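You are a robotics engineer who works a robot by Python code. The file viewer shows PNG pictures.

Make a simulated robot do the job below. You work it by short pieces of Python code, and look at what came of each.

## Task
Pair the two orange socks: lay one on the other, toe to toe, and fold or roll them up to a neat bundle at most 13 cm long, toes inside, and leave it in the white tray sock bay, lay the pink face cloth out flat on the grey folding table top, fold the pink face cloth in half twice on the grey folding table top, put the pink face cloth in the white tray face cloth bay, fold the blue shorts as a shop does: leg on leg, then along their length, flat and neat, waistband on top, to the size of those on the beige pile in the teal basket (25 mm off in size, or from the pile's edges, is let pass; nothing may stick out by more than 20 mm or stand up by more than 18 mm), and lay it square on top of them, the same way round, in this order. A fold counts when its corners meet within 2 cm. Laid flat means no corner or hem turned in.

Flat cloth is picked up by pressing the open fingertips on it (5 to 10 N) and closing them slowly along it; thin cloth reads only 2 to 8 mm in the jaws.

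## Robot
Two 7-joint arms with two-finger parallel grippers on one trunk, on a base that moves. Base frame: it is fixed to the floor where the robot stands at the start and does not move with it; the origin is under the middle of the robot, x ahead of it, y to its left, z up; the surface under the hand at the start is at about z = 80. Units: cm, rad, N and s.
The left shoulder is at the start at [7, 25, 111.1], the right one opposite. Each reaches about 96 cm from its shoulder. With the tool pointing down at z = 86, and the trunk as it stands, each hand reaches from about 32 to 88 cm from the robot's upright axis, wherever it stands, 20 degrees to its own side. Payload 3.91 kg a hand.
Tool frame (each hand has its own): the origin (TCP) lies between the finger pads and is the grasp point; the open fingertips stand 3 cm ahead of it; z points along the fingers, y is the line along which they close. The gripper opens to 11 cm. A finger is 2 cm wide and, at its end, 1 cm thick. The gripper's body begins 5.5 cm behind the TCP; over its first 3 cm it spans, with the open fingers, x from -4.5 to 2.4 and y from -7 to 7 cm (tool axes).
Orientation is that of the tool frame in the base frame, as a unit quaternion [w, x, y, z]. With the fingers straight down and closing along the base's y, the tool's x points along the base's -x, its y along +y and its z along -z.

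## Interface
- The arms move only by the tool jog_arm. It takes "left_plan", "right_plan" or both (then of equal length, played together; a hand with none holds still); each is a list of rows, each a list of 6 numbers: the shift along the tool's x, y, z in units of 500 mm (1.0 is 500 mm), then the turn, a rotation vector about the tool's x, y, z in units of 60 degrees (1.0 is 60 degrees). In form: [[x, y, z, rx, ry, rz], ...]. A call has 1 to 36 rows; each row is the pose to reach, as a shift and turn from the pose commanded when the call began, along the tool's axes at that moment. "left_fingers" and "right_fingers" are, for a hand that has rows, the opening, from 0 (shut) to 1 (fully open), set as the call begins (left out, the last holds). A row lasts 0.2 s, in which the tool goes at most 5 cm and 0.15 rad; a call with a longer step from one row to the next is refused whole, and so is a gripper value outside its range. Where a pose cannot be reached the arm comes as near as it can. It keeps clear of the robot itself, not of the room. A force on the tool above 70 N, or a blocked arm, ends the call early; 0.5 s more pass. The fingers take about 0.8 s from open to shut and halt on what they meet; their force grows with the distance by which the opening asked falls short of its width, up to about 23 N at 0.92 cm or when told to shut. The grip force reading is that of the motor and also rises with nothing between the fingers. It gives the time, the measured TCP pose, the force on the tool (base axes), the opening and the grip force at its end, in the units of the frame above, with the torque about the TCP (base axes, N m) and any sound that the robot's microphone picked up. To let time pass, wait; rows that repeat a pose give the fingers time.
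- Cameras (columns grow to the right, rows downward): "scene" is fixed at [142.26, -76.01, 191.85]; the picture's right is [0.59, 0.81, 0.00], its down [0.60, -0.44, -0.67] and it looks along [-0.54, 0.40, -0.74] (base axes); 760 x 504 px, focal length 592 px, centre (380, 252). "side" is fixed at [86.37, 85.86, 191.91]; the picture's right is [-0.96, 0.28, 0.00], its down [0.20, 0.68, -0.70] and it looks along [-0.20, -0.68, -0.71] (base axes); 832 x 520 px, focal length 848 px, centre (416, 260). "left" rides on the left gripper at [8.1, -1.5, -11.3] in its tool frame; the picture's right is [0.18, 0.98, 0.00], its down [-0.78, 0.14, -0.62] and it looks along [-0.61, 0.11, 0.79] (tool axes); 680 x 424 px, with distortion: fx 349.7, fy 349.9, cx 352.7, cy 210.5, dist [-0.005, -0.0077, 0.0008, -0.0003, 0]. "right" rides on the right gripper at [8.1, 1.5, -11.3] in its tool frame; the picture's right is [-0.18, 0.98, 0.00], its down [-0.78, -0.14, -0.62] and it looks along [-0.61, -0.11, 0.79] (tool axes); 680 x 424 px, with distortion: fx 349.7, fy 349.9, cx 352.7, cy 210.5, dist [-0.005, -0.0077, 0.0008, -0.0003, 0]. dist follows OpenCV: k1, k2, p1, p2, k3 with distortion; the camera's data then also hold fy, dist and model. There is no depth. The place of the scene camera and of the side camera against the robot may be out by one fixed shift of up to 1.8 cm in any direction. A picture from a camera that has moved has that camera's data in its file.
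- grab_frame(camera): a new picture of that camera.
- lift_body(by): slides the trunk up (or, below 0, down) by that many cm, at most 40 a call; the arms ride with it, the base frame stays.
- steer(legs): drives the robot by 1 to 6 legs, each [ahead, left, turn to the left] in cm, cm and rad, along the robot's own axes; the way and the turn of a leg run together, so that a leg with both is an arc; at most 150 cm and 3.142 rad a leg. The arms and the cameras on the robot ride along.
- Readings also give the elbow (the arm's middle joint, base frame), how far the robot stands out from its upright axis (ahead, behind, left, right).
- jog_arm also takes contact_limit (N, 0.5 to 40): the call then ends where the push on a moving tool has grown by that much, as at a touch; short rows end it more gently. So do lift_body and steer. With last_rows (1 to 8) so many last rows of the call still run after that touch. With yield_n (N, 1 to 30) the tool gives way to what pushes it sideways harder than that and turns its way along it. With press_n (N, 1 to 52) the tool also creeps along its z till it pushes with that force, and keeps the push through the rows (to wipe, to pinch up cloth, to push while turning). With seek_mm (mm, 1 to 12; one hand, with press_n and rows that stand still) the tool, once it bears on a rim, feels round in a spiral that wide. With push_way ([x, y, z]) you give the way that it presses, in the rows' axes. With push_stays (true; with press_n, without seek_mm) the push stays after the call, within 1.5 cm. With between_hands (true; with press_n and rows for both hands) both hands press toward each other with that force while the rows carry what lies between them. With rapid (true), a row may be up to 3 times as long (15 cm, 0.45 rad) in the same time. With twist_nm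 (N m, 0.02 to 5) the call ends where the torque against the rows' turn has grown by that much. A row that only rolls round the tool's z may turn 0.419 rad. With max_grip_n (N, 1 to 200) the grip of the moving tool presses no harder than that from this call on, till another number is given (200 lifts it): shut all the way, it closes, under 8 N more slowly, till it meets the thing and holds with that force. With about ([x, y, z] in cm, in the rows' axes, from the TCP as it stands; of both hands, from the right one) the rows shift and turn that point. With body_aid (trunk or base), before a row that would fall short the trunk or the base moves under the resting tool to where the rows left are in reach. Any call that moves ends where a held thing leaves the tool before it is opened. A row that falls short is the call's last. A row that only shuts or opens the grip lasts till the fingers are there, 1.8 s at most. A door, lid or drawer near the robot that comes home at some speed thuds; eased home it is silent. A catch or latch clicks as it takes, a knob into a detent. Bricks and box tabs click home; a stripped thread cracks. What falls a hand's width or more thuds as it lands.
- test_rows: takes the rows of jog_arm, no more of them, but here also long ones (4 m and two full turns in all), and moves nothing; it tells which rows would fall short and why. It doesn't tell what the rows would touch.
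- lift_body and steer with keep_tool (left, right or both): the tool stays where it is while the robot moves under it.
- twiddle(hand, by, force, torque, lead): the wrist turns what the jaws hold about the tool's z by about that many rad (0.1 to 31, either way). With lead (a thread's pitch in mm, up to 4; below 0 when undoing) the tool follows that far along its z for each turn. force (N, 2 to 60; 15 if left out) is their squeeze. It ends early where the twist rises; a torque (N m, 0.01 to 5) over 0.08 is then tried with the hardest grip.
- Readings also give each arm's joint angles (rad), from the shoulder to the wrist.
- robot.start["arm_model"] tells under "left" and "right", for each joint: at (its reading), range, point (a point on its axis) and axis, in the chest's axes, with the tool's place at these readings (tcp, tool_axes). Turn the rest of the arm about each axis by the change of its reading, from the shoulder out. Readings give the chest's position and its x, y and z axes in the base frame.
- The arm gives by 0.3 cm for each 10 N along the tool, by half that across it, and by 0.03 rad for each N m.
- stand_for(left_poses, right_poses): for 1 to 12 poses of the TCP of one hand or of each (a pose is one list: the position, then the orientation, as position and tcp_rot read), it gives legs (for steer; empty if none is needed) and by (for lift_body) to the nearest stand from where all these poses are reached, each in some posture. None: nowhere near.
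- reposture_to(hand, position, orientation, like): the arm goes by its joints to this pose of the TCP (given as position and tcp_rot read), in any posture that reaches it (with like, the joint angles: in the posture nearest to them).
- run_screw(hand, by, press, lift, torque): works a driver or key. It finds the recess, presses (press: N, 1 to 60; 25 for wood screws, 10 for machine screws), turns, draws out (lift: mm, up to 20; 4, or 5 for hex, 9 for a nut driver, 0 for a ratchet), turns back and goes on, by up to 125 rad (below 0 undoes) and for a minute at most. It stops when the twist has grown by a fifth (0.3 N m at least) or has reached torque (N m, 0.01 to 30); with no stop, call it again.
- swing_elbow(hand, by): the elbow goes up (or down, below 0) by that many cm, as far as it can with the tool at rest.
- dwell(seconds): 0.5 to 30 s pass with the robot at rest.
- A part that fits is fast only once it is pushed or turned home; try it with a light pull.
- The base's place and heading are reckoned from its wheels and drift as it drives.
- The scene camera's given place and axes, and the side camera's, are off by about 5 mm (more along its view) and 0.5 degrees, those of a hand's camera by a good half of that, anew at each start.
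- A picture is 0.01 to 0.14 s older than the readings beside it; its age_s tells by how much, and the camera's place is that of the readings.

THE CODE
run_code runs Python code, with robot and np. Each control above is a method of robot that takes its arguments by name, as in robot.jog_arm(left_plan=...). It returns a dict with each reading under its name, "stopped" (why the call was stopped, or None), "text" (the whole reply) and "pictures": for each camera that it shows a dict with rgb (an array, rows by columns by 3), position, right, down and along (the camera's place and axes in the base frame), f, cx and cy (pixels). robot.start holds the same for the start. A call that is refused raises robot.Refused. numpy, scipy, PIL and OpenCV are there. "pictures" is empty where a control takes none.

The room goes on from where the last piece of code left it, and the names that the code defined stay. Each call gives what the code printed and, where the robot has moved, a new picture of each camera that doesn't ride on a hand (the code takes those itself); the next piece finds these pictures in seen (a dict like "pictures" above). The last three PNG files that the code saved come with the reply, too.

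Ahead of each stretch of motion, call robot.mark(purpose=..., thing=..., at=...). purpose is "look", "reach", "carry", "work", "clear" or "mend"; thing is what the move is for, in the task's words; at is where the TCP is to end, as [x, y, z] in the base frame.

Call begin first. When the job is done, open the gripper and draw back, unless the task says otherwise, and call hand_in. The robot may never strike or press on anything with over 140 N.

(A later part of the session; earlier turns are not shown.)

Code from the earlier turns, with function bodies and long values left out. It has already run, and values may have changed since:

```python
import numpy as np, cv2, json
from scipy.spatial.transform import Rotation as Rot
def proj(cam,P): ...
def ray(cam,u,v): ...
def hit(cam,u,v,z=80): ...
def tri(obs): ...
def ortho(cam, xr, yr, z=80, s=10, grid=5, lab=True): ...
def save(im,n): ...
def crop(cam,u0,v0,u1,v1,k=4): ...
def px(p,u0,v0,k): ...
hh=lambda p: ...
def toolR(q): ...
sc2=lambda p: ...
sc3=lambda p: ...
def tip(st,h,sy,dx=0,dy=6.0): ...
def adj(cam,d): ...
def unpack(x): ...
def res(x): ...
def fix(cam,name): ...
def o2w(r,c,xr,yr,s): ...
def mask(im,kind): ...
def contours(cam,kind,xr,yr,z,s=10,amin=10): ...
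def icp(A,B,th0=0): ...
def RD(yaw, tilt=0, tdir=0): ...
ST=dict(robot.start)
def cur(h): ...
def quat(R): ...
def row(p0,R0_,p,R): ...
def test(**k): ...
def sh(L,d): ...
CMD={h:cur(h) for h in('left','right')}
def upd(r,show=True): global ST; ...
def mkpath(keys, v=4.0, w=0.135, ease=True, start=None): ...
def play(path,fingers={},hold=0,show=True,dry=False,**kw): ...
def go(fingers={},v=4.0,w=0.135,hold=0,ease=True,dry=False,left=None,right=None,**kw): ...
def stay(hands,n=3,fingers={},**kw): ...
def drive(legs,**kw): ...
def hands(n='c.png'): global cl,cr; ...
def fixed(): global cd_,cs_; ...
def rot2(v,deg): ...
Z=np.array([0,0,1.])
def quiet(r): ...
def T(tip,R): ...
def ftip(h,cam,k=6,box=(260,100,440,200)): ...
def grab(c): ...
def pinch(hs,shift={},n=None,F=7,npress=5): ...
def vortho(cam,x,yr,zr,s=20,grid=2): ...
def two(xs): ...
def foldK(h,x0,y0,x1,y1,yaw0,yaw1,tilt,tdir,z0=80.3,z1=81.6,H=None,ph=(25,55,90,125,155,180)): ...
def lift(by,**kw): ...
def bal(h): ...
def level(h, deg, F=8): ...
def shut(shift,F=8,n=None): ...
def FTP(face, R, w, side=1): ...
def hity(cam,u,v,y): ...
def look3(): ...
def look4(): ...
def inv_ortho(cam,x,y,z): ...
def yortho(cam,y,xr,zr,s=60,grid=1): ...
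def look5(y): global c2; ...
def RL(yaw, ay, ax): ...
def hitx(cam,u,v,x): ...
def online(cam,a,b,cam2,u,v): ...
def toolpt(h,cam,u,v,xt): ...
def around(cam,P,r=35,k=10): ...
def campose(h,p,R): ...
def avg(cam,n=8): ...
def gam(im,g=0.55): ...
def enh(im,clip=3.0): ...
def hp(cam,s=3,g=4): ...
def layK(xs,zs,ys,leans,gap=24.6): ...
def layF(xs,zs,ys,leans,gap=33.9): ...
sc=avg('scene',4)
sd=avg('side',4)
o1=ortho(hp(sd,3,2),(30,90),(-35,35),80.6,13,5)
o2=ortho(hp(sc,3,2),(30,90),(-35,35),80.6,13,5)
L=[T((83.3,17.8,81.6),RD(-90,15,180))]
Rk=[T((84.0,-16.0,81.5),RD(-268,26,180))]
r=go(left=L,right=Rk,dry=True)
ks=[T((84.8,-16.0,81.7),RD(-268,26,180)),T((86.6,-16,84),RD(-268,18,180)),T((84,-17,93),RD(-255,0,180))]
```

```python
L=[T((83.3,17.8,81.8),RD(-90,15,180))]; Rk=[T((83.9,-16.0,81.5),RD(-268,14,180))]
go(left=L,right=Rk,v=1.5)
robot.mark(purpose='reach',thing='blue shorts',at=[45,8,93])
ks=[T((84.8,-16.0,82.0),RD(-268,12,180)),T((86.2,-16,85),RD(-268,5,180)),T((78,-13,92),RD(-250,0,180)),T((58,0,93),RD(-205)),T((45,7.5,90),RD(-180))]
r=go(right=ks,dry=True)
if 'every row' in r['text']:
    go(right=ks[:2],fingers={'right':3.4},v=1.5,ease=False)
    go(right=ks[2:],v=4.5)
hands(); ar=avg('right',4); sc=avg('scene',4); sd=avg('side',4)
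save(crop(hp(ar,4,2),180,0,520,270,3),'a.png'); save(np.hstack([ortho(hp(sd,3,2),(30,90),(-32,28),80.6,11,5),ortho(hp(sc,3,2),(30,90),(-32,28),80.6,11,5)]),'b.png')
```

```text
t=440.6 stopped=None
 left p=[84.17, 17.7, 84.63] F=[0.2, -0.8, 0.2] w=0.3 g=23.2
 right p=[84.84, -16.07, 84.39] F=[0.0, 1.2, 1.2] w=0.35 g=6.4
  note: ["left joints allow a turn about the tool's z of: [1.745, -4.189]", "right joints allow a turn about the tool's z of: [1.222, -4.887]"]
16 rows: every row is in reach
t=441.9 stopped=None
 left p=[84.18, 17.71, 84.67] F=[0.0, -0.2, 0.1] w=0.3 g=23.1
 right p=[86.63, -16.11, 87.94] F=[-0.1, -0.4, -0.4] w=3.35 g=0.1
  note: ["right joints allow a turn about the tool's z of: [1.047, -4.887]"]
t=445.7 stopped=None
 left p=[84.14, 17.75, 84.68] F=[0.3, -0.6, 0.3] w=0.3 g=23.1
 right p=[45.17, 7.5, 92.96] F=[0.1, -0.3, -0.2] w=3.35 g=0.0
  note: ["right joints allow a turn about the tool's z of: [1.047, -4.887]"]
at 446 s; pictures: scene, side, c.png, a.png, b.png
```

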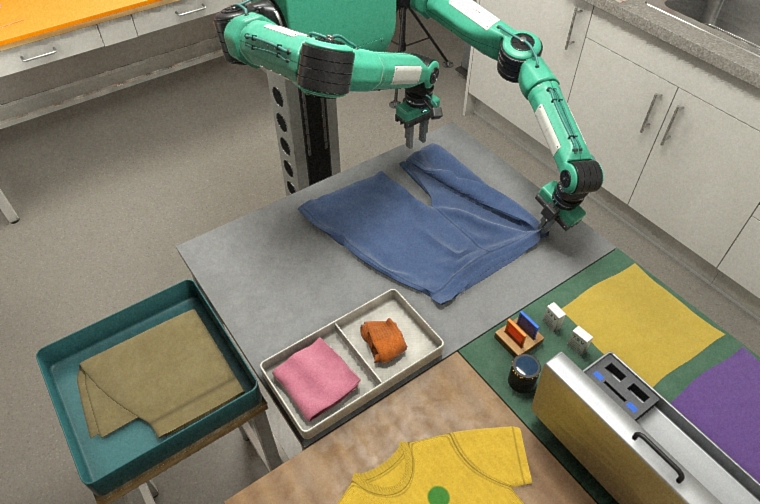

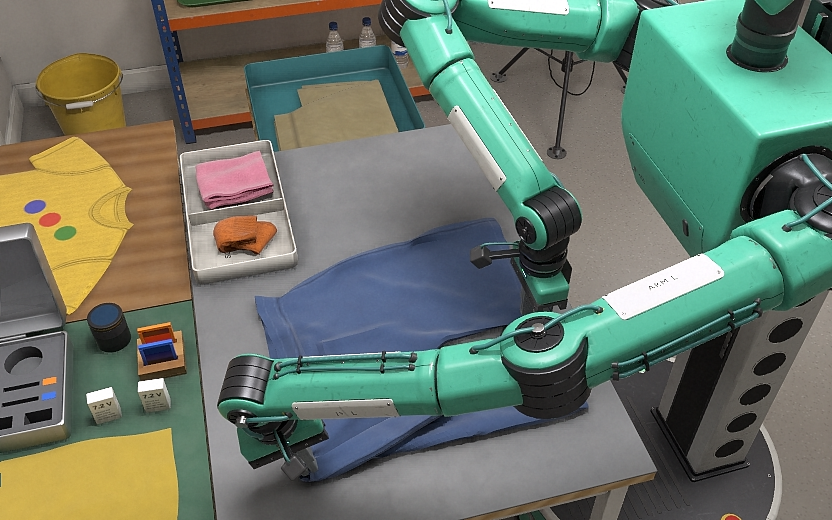

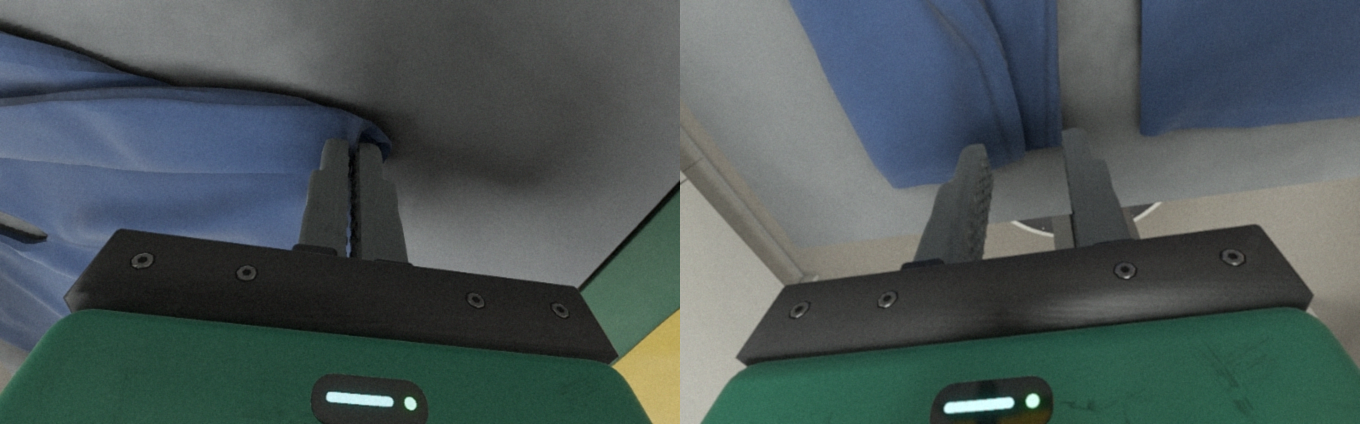

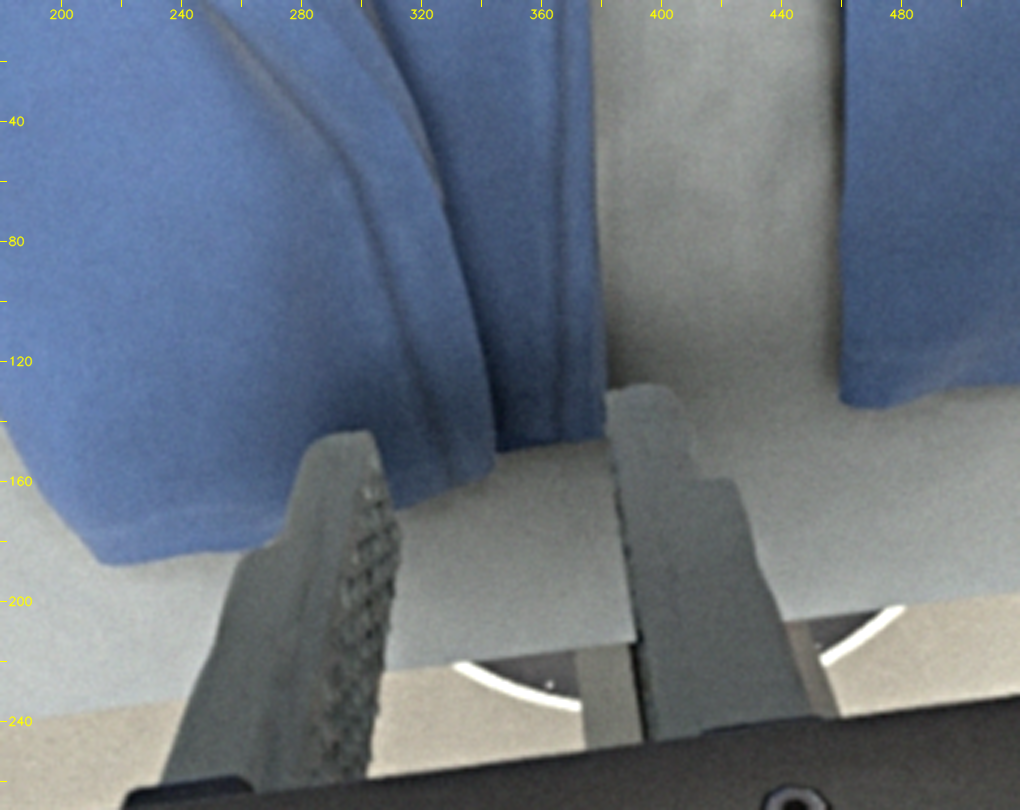

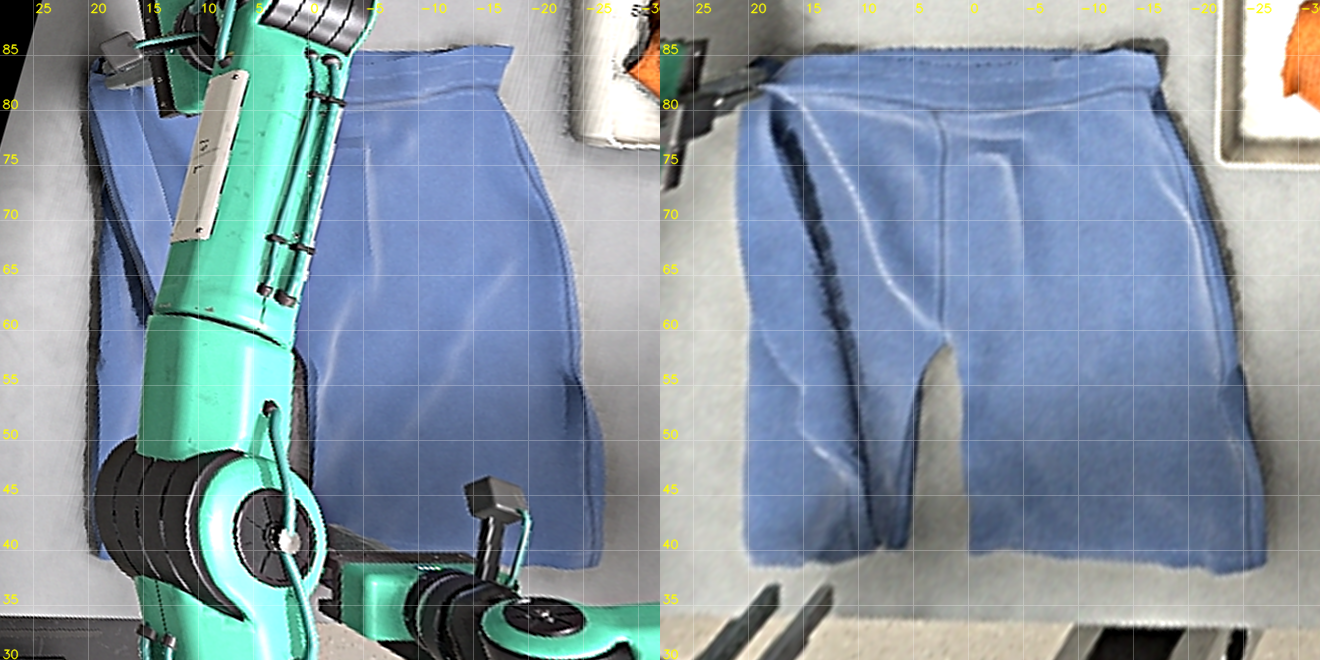

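```python
sc=avg('scene',12); ar=avg('right',8)
save(crop(hp(sc,2,2),392,135,472,205,13),'a.png'); save(crop(hp(ar,3,3),280,0,400,180,6),'b.png')
for uv in [(345,152),(341,110),(327,67),(318,30),(303,0),(381,146),(377,20)]:
    print(uv,[ (np.round(hit(ar,*uv,z),1).tolist(),np.round(proj(sc,hit(ar,*uv,z)),1).tolist()) for z in (80.5,81.5,82.5)])
```

```text
(345, 152) [([40.4, 8.6, 80.5], [407.3, 160.1]), ([40.9, 8.5, 81.5], [408.3, 158.5]), ([41.5, 8.4, 82.5], [409.2, 156.9])]
(341, 110) [([43.7, 8.2, 80.5], [413.5, 166.7]), ([44.1, 8.1, 81.5], [414.2, 164.8]), ([44.5, 8.0, 82.5], [415.0, 162.9])]
(327, 67) [([46.8, 8.6, 80.5], [421.1, 171.9]), ([47.0, 8.4, 81.5], [421.6, 169.9]), ([47.3, 8.3, 82.5], [422.0, 167.8])]
(318, 30) [([49.0, 8.6, 80.5], [426.4, 176.2]), ([49.2, 8.5, 81.5], [426.6, 173.9]), ([49.4, 8.4, 82.5], [426.9, 171.6])]
(303, 0) [([50.7, 9.1, 80.5], [431.7, 178.8]), ([50.8, 8.9, 81.5], [431.7, 176.4]), ([50.9, 8.8, 82.5], [431.8, 174.0])]
(381, 146) [([40.4, 5.8, 80.5], [399.6, 163.9]), ([40.9, 5.8, 81.5], [400.9, 162.1]), ([41.5, 5.8, 82.5], [402.1, 160.3])]
(377, 20) [([48.9, 4.9, 80.5], [415.8, 181.1]), ([49.1, 5.0, 81.5], [416.5, 178.7]), ([49.2, 5.0, 82.5], [417.1, 176.2])]
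at 446 s; pictures: a.png, b.png
```

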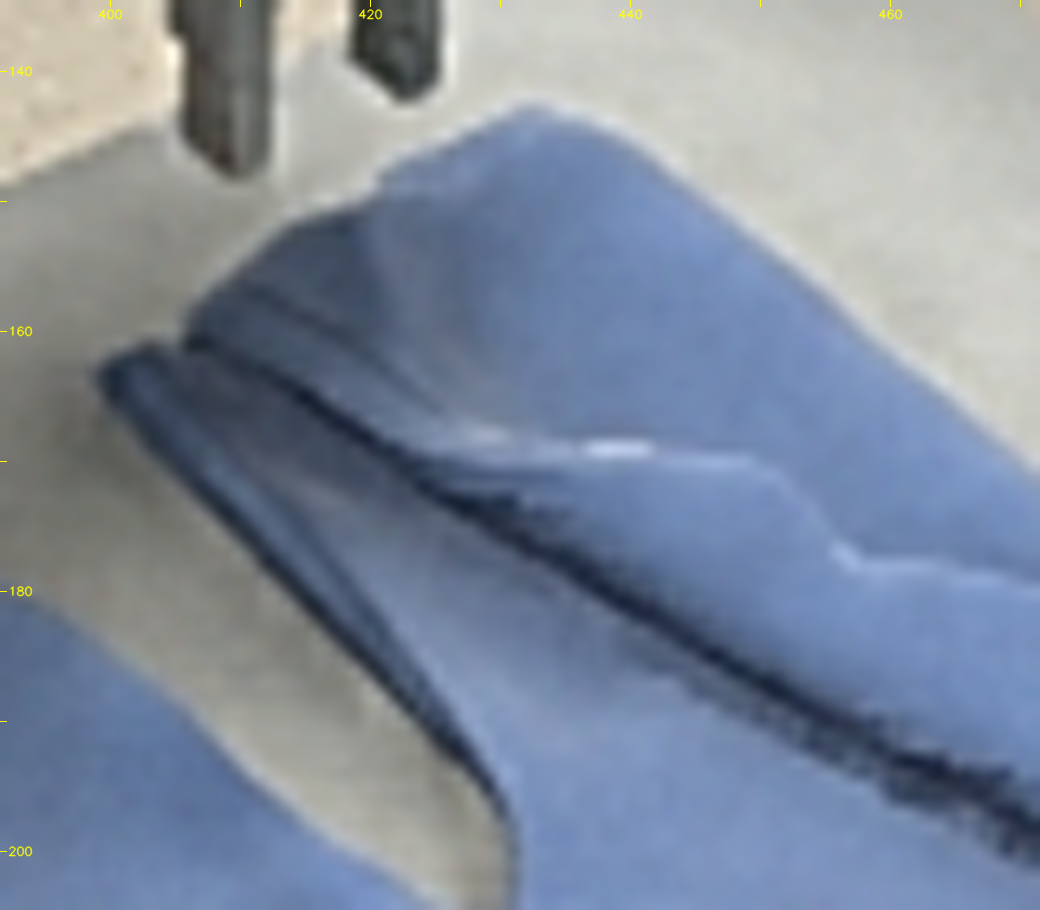

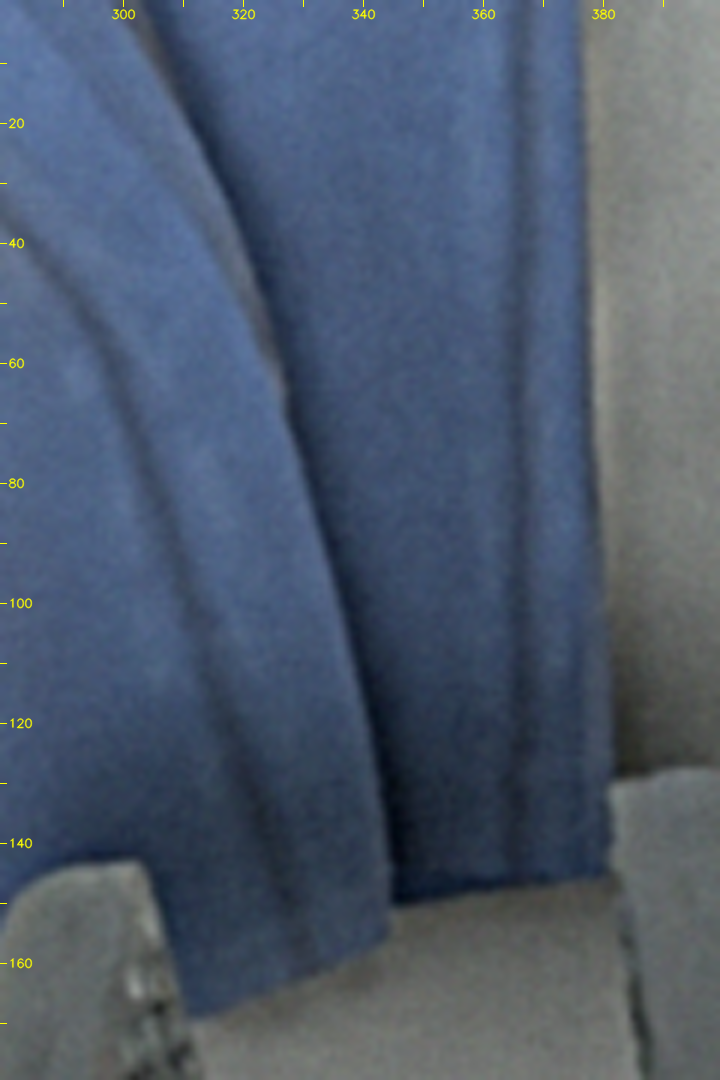

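```python
robot.mark(purpose='reach',thing='blue shorts',at=[43,8.5,84.5])
RS=RD(-180,36,90); w=3.4
ks=[FTP((43.2,6.6,85),RD(-180,26,90),w,1),FTP((43.2,7.2,81.6),RS,w,1)]
r=go(right=ks,dry=True)
if 'every row' in r['text']:
    go(right=ks,v=2.5)
    p,R=CMD['right']
    play({'right':[(p-Z*0.2*(i+1),R) for i in range(7)]},contact_limit=2.0)
    pm,Rm=cur('right'); print('face',pm+3*Rm[:,2]+w/2*Rm[:,1])
    hands(); ar=avg('right',4); sc=avg('scene',4)
    save(crop(hp(ar,4,2),220,20,480,260,4),'a.png'); save(crop(hp(sc,2,2),372,115,472,205,10),'b.png')
```

```text
7 rows: every row is in reach
t=447.7 stopped=None
 left p=[84.15, 17.71, 84.71] F=[-0.1, -0.4, 0.6] w=0.3 g=23.1
 right p=[43.34, 6.7, 84.99] F=[0.0, -0.1, -0.1] w=3.35 g=0.0
  note: ["right joints allow a turn about the tool's z of: [2.269, -5.934]"]
t=449.2 stopped=stopped in row 5 (right hand): the force on the tool changed by as much as was asked; the commanded pose now lies on the row's line, as far along as the tool got
 left p=[84.15, 17.7, 84.7] F=[0.1, -0.5, 0.5] w=0.3 g=22.7
 right p=[43.33, 6.72, 84.42] F=[0.1, -0.6, 1.5] w=3.35 g=0.0
  note: ["right joints allow a turn about the tool's z of: [2.269, -5.934]", "stopped in row 5 (right hand): the force on the tool changed by as much as was asked; the commanded pose now lies on the row's line, as far along as the tool got"]
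face [43.31648526  7.10802744 80.99374081]
at 449 s; pictures: scene, side, c.png, a.png, b.png
```

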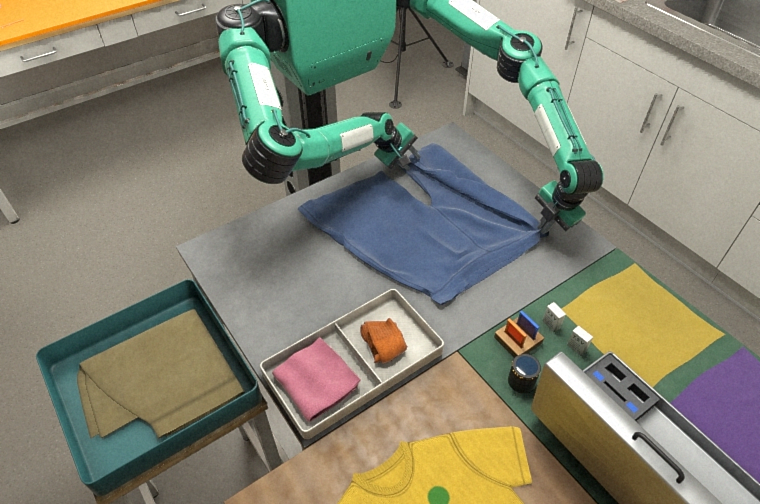

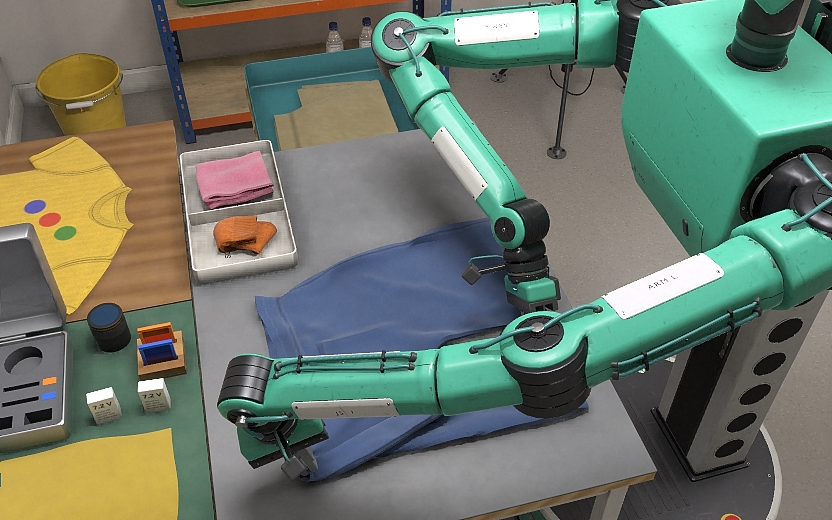

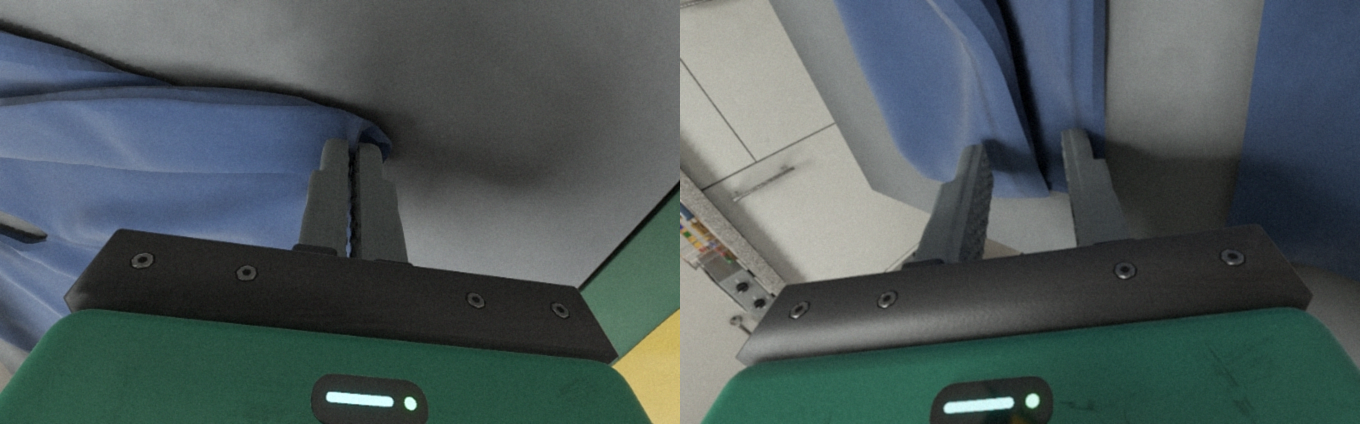

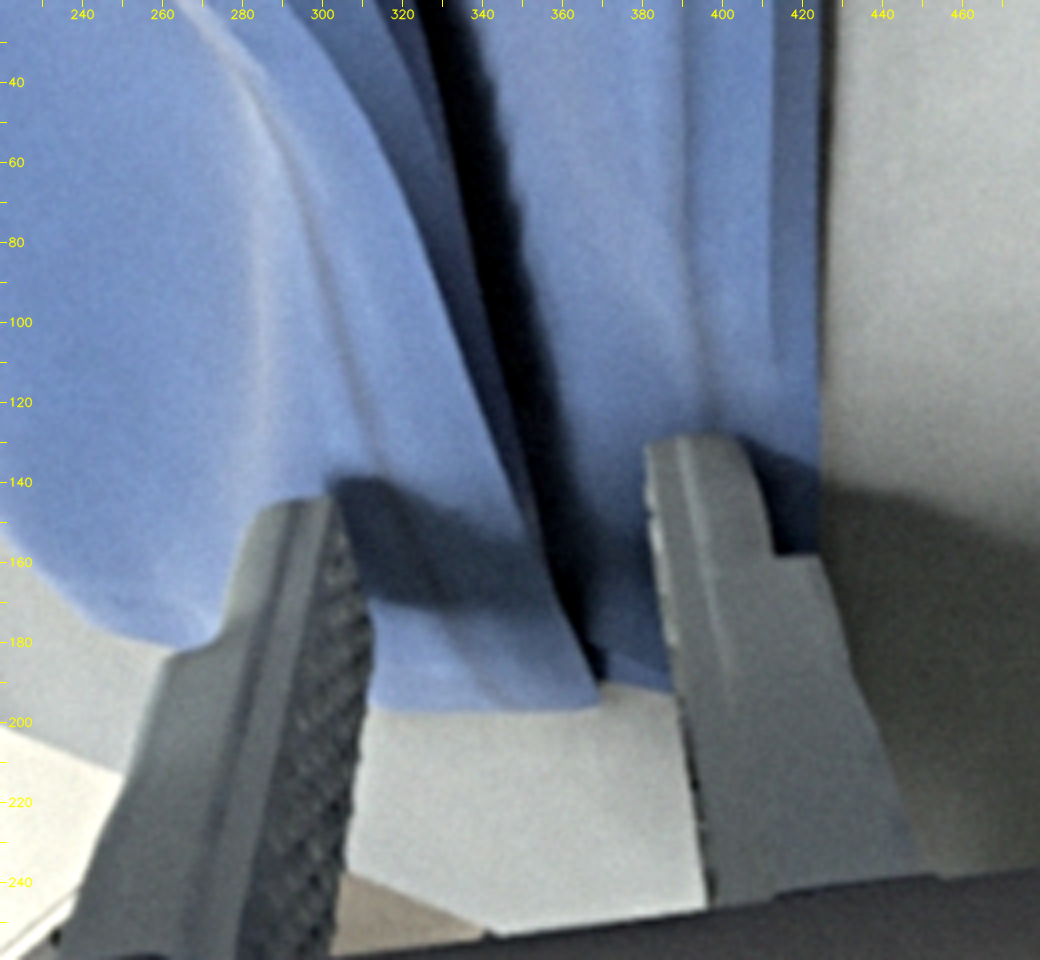

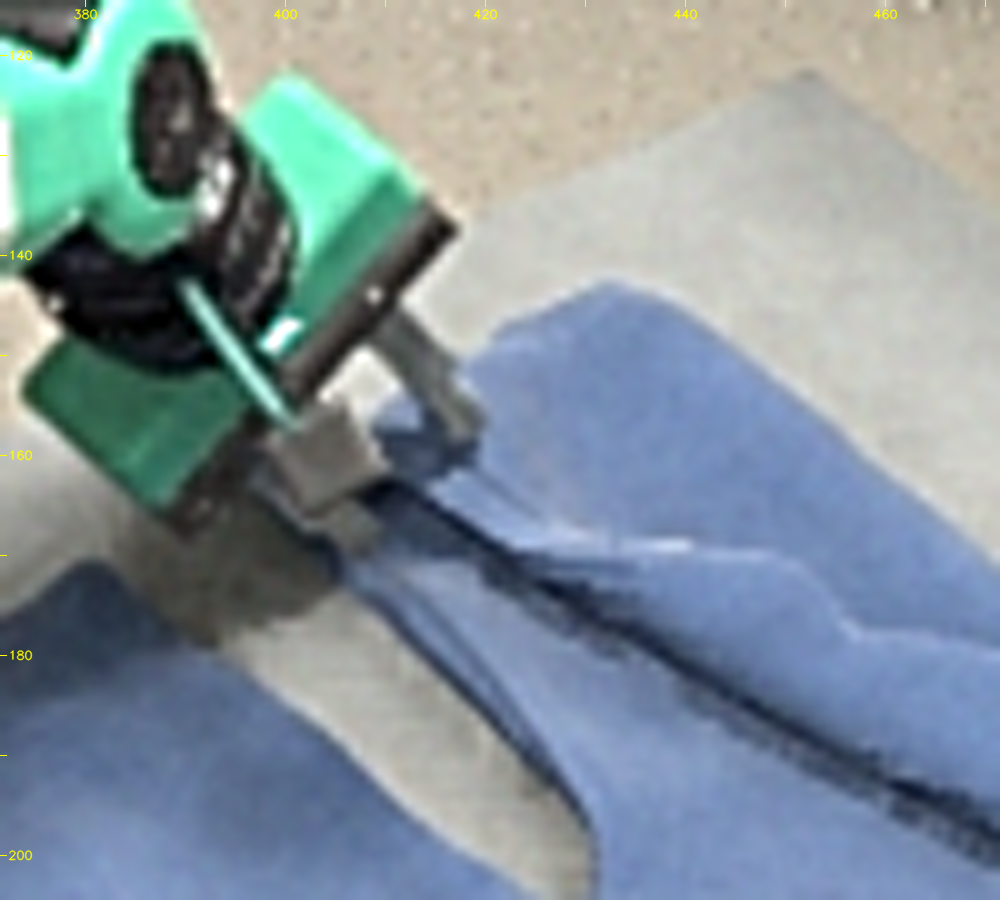

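```python
w=4.4
go(right=[FTP((43.3,7.5,81.2),RS,w,1),FTP((43.3,9.3,81.17),RS,w,1)],fingers={'right':w},v=0.7)
hands(); ar=avg('right',4); sc=avg('scene',4)
save(crop(hp(ar,4,2),220,20,480,260,4),'a.png'); save(crop(hp(sc,2,2),372,115,472,205,10),'b.png')
```

```text
t=450.7 stopped=None
 left p=[84.16, 17.71, 84.71] F=[0.1, -0.5, 0.3] w=0.3 g=22.7
 right p=[43.33, 9.3, 84.92] F=[0.2, -0.3, 0.1] w=4.45 g=0.0
  note: ["right joints allow a turn about the tool's z of: [2.094, -5.934]"]
at 451 s; pictures: scene, side, c.png, a.png, b.png
```

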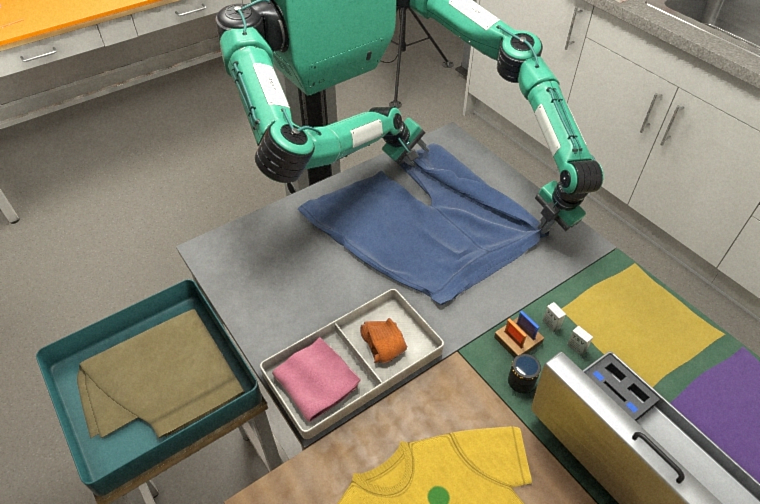

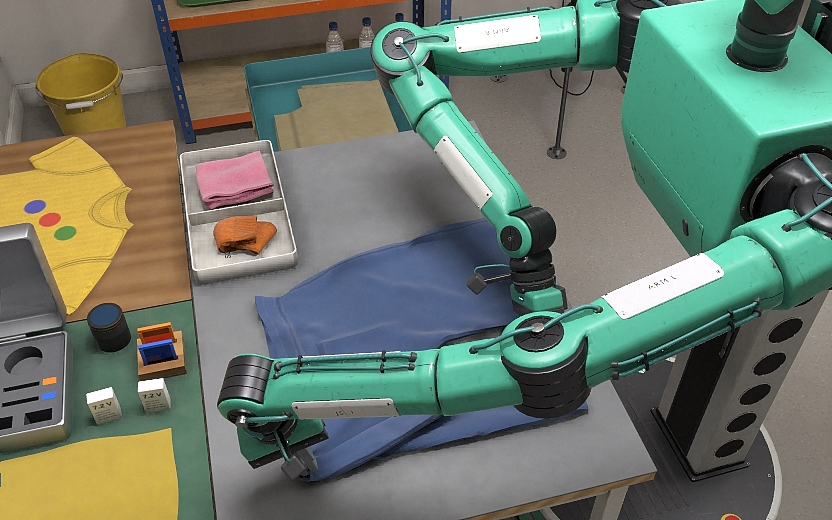

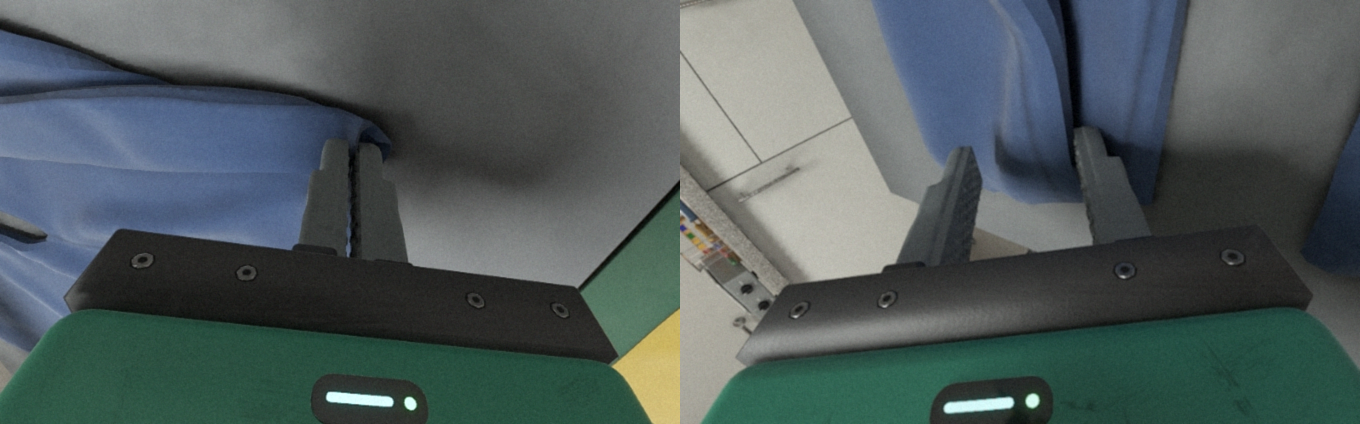

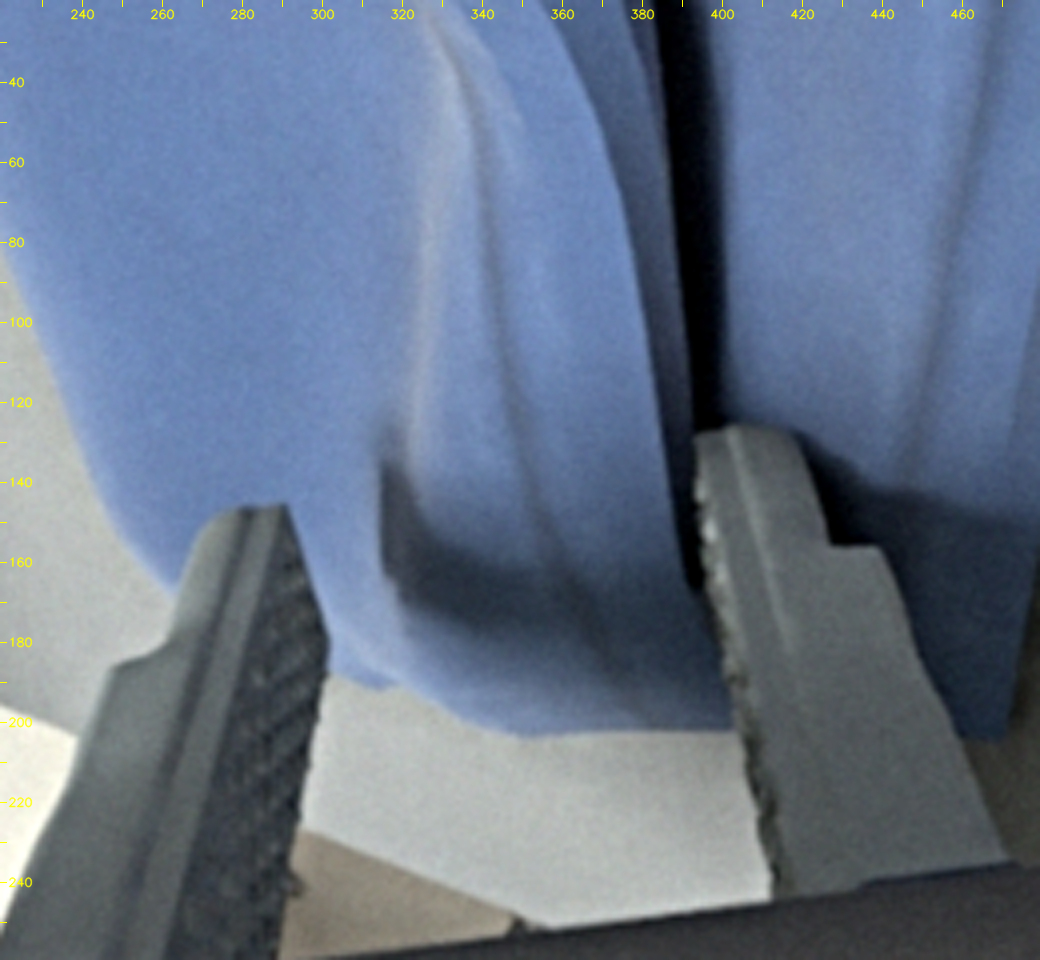

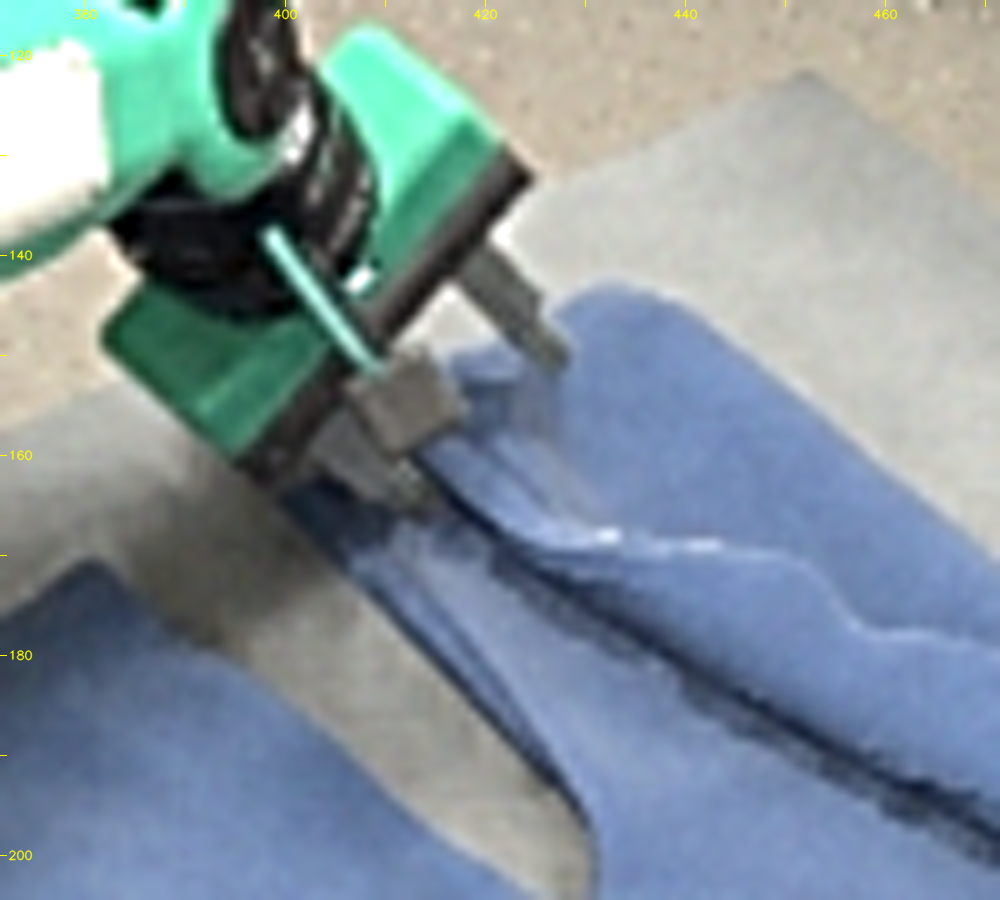

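```python
R2=RD(-180,7,90)
go(right=[FTP((43.3,9.4,80.85),R2,w,1)],v=1,w=0.11)
print(ST['right_wrist_force'])
p0=CMD['right'][0]; n=13
play({'right':[(p0+np.array([0,1.5,0.15])*min(1,(i+1.5)/n),R2) for i in range(n-3)]},fingers={'right':0},max_grip_n=7)
hands(); ar=avg('right',4); sc=avg('scene',4)
save(crop(hp(ar,4,2),220,20,480,260,4),'a.png'); save(crop(hp(sc,2,2),372,115,472,205,10),'b.png')
```

```text
t=452.7 stopped=None
 left p=[84.16, 17.75, 84.69] F=[0.0, -0.4, 0.3] w=0.3 g=22.6
 right p=[43.32, 11.3, 84.11] F=[0.0, -0.5, -0.2] w=4.45 g=0.1
  note: ["right joints allow a turn about the tool's z of: [1.047, -5.061]"]
[0.0, -0.5, -0.2]
t=455.1 stopped=None
 left p=[84.17, 17.74, 84.7] F=[0.1, -0.2, 0.6] w=0.3 g=22.8
 right p=[43.33, 12.48, 84.17] F=[0.2, -0.1, 0.3] w=1.25 g=4.4
  note: ["right joints allow a turn about the tool's z of: [1.047, -5.061]"]
at 455 s; pictures: scene, side, c.png, a.png, b.png
```

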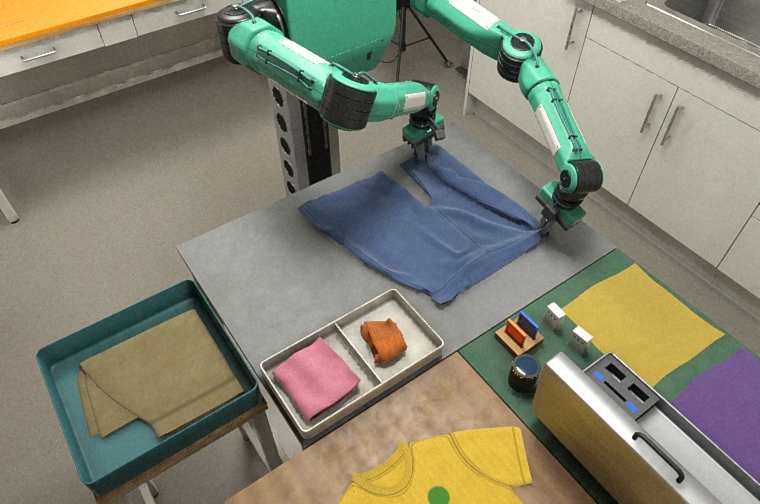

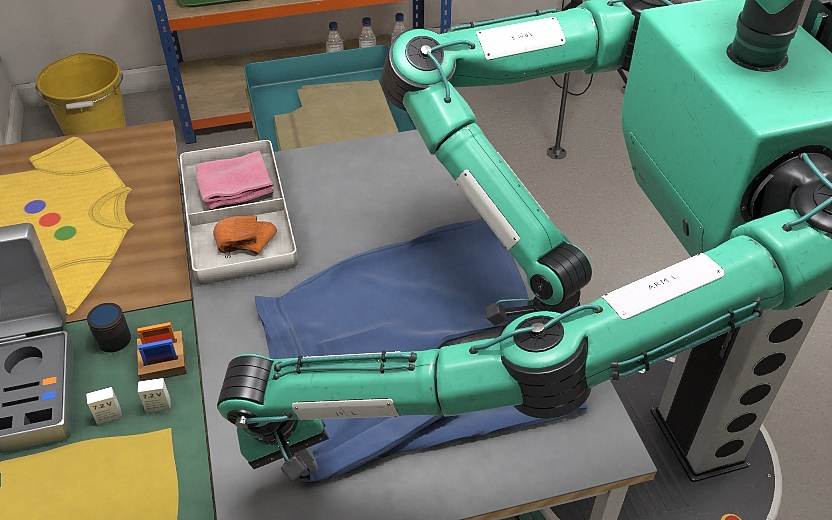

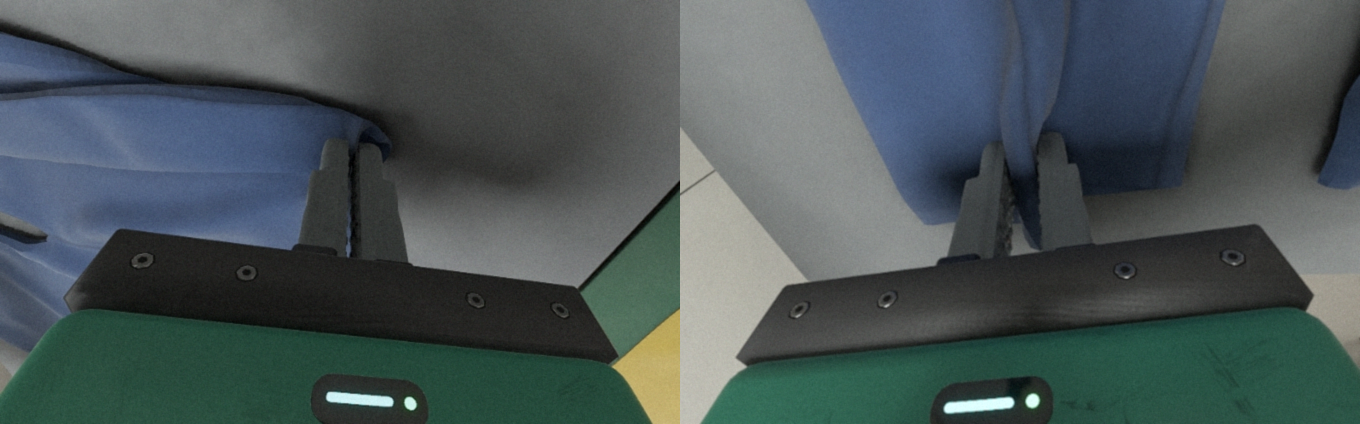

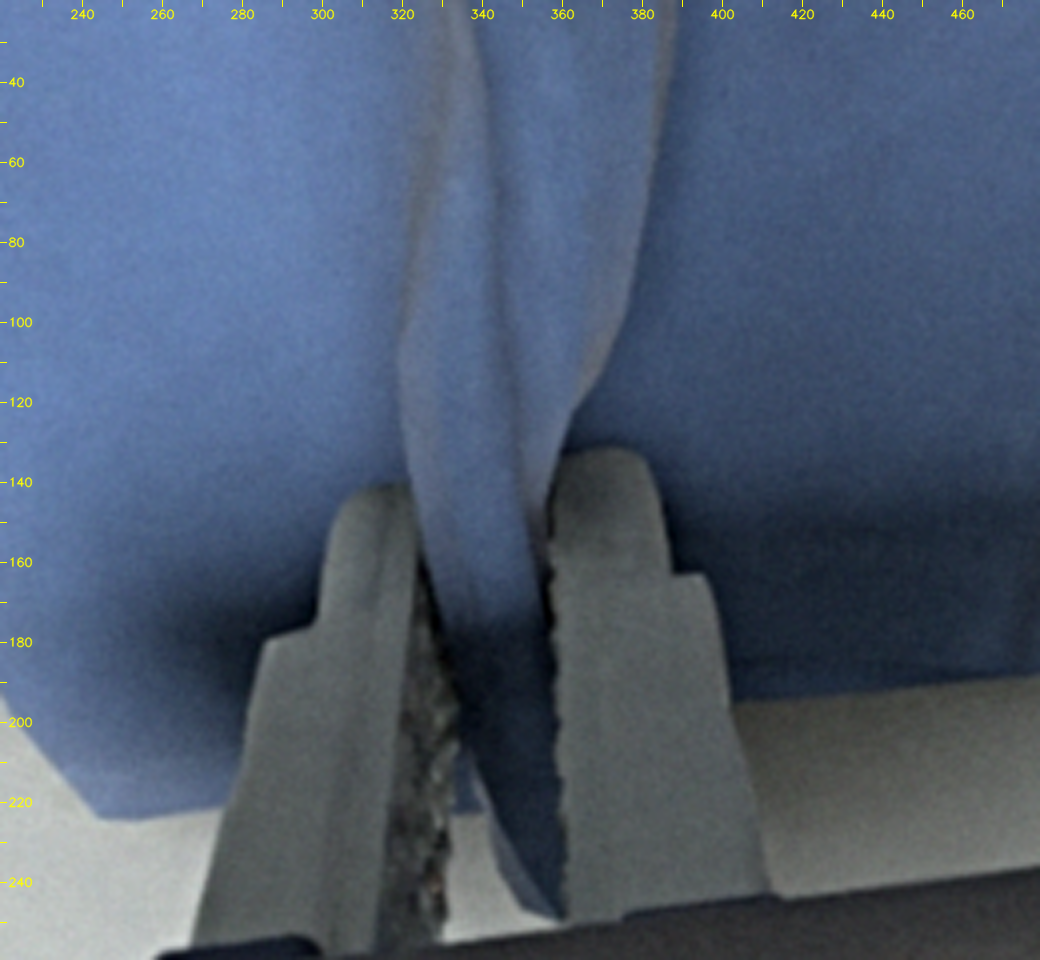

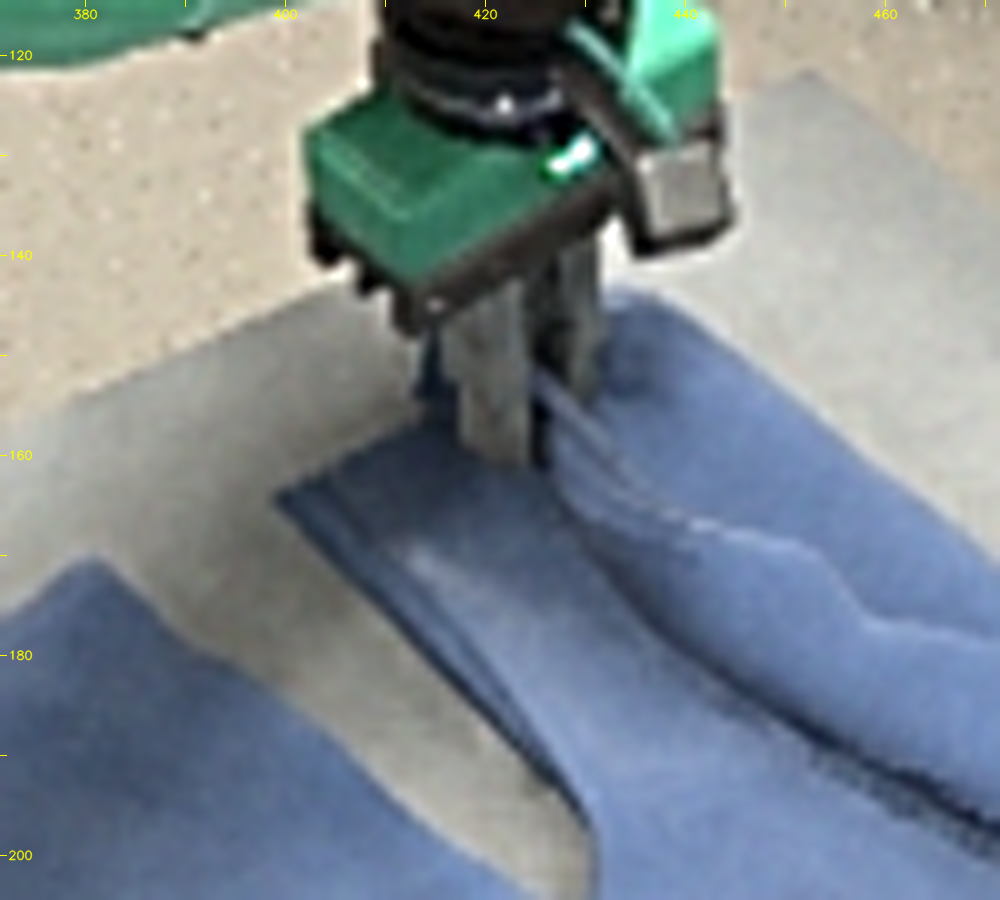

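```python
stay(['right'],3,fingers={'right':0},max_grip_n=200)
def PQ(p,R): return list(np.array(p,float))+list(np.roll(Rot.from_matrix(R).as_quat(),1))
L1=[T((83.3,15.5,88),RD(-65,10,180)),T((83.3,9,93.5),RD(-35,5,180)),T((83.3,1.5,95.5),RD(0))]
R1=[T((43,13.5,90),RD(-180,4,90)),T((42.3,10,98),RD(-180,0,90)),T((41.8,2,102.5),RD(-180,0,90))]
L2=[T((83.3,-6,93.5),RD(35)),T((83.3,-12,89),RD(65)),T((83.5,-15.3,84),RD(90,5,180))]
R2_=[T((41.5,-8.5,100),RD(-180,8,90)),T((41.2,-17,93),RD(-180,14,90)),T((41,-21.3,84),RD(-180,20,90))]
go(left=L1,right=R1,dry=True); go(left=L1+L2,right=R1+R2_,dry=True)
print(robot.stand_for(left_poses=[PQ(*k) for k in L1[-1:]+L2],right_poses=[PQ(*k) for k in R1[-1:]+R2_])['text'])
```

```text
t=455.9 stopped=None
 left p=[84.17, 17.74, 84.7] F=[0.2, -0.4, 0.2] w=0.3 g=23.0
 right p=[43.37, 12.49, 84.16] F=[-0.3, 0.0, 0.5] w=0.88 g=23.0
  note: ["right joints allow a turn about the tool's z of: [1.047, -5.061]"]
14 rows: every row is in reach
25 rows: left hand would fall short: row 21, 22, 23, 24, 25 (row 21: joint 2 at its end (1 is at the shoulder); short by 1.9 cm and 0.14 rad; no clear posture reaches the last pose from here; it does with the base 7.1 cm ahead and -7.1 to the left and the trunk moved by -15.0; with body_aid the robot looks for a place from which the rows are in reach)
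right hand would fall short: row 18, 19, 20, 21, 22, 23, 24, 25 (row 18: joint 4 at its end (1 is at the shoulder); short by 0.6 cm and 0.0 rad; another posture of the arm reaches the last pose; with body_aid the robot looks for a place from which the rows are in reach)
legs: [[7.5, 0.0, 0.0], [0.0, 0.0, -0.524]]
by: 0.0
at 456 s; pictures: scene, side
```

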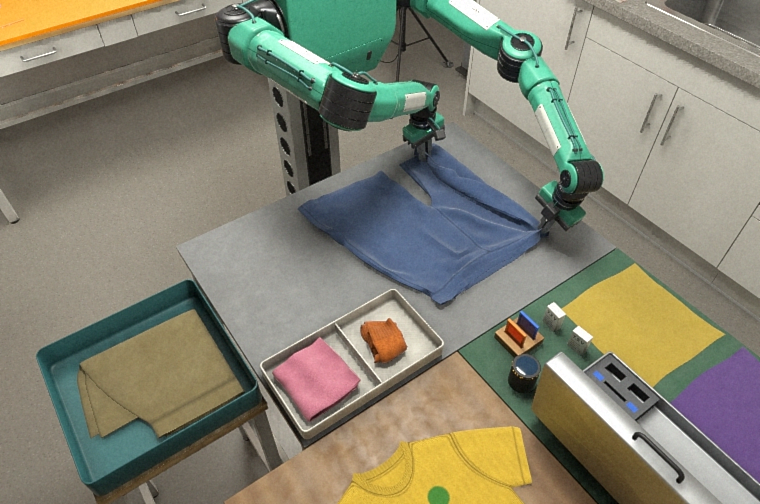

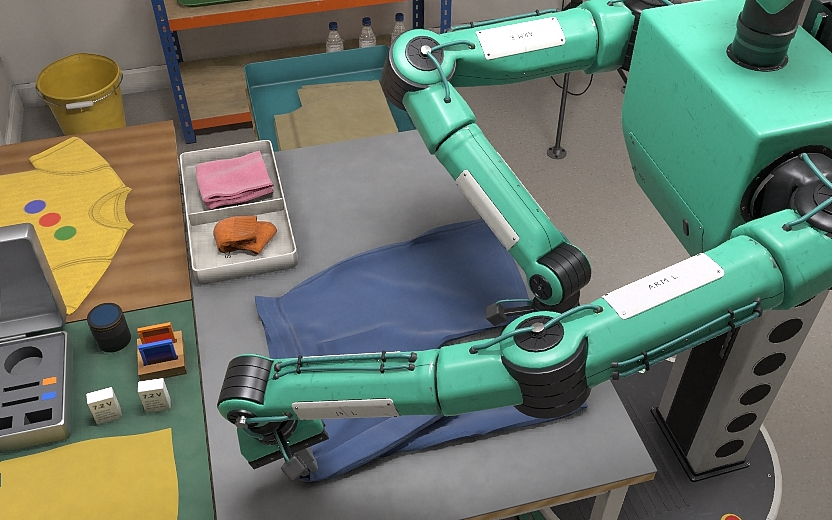

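```python
robot.mark(purpose='work',thing='blue shorts',at=[41.8,2,105.5])
go(left=L1,right=R1,v=2.6,w=0.14)
hands(); sc=avg('scene',4); sd=avg('side',4)
save(gam(crop(sc,280,70,570,320,3),0.6),'a.png'); save(gam(crop(sd,230,190,640,480,2),0.6),'b.png')
```

```text
t=459.2 stopped=None
 left p=[83.2, 1.37, 98.54] F=[-1.9, 0.2, 0.3] w=0.28 g=22.1
 right p=[41.85, 1.96, 105.43] F=[2.1, -0.1, -0.9] w=0.3 g=10.3
  note: ["left joints allow a turn about the tool's z of: [3.665, -2.269]", "right joints allow a turn about the tool's z of: [2.269, -4.887]"]
at 460 s; pictures: scene, side, c.png, a.png, b.png
```

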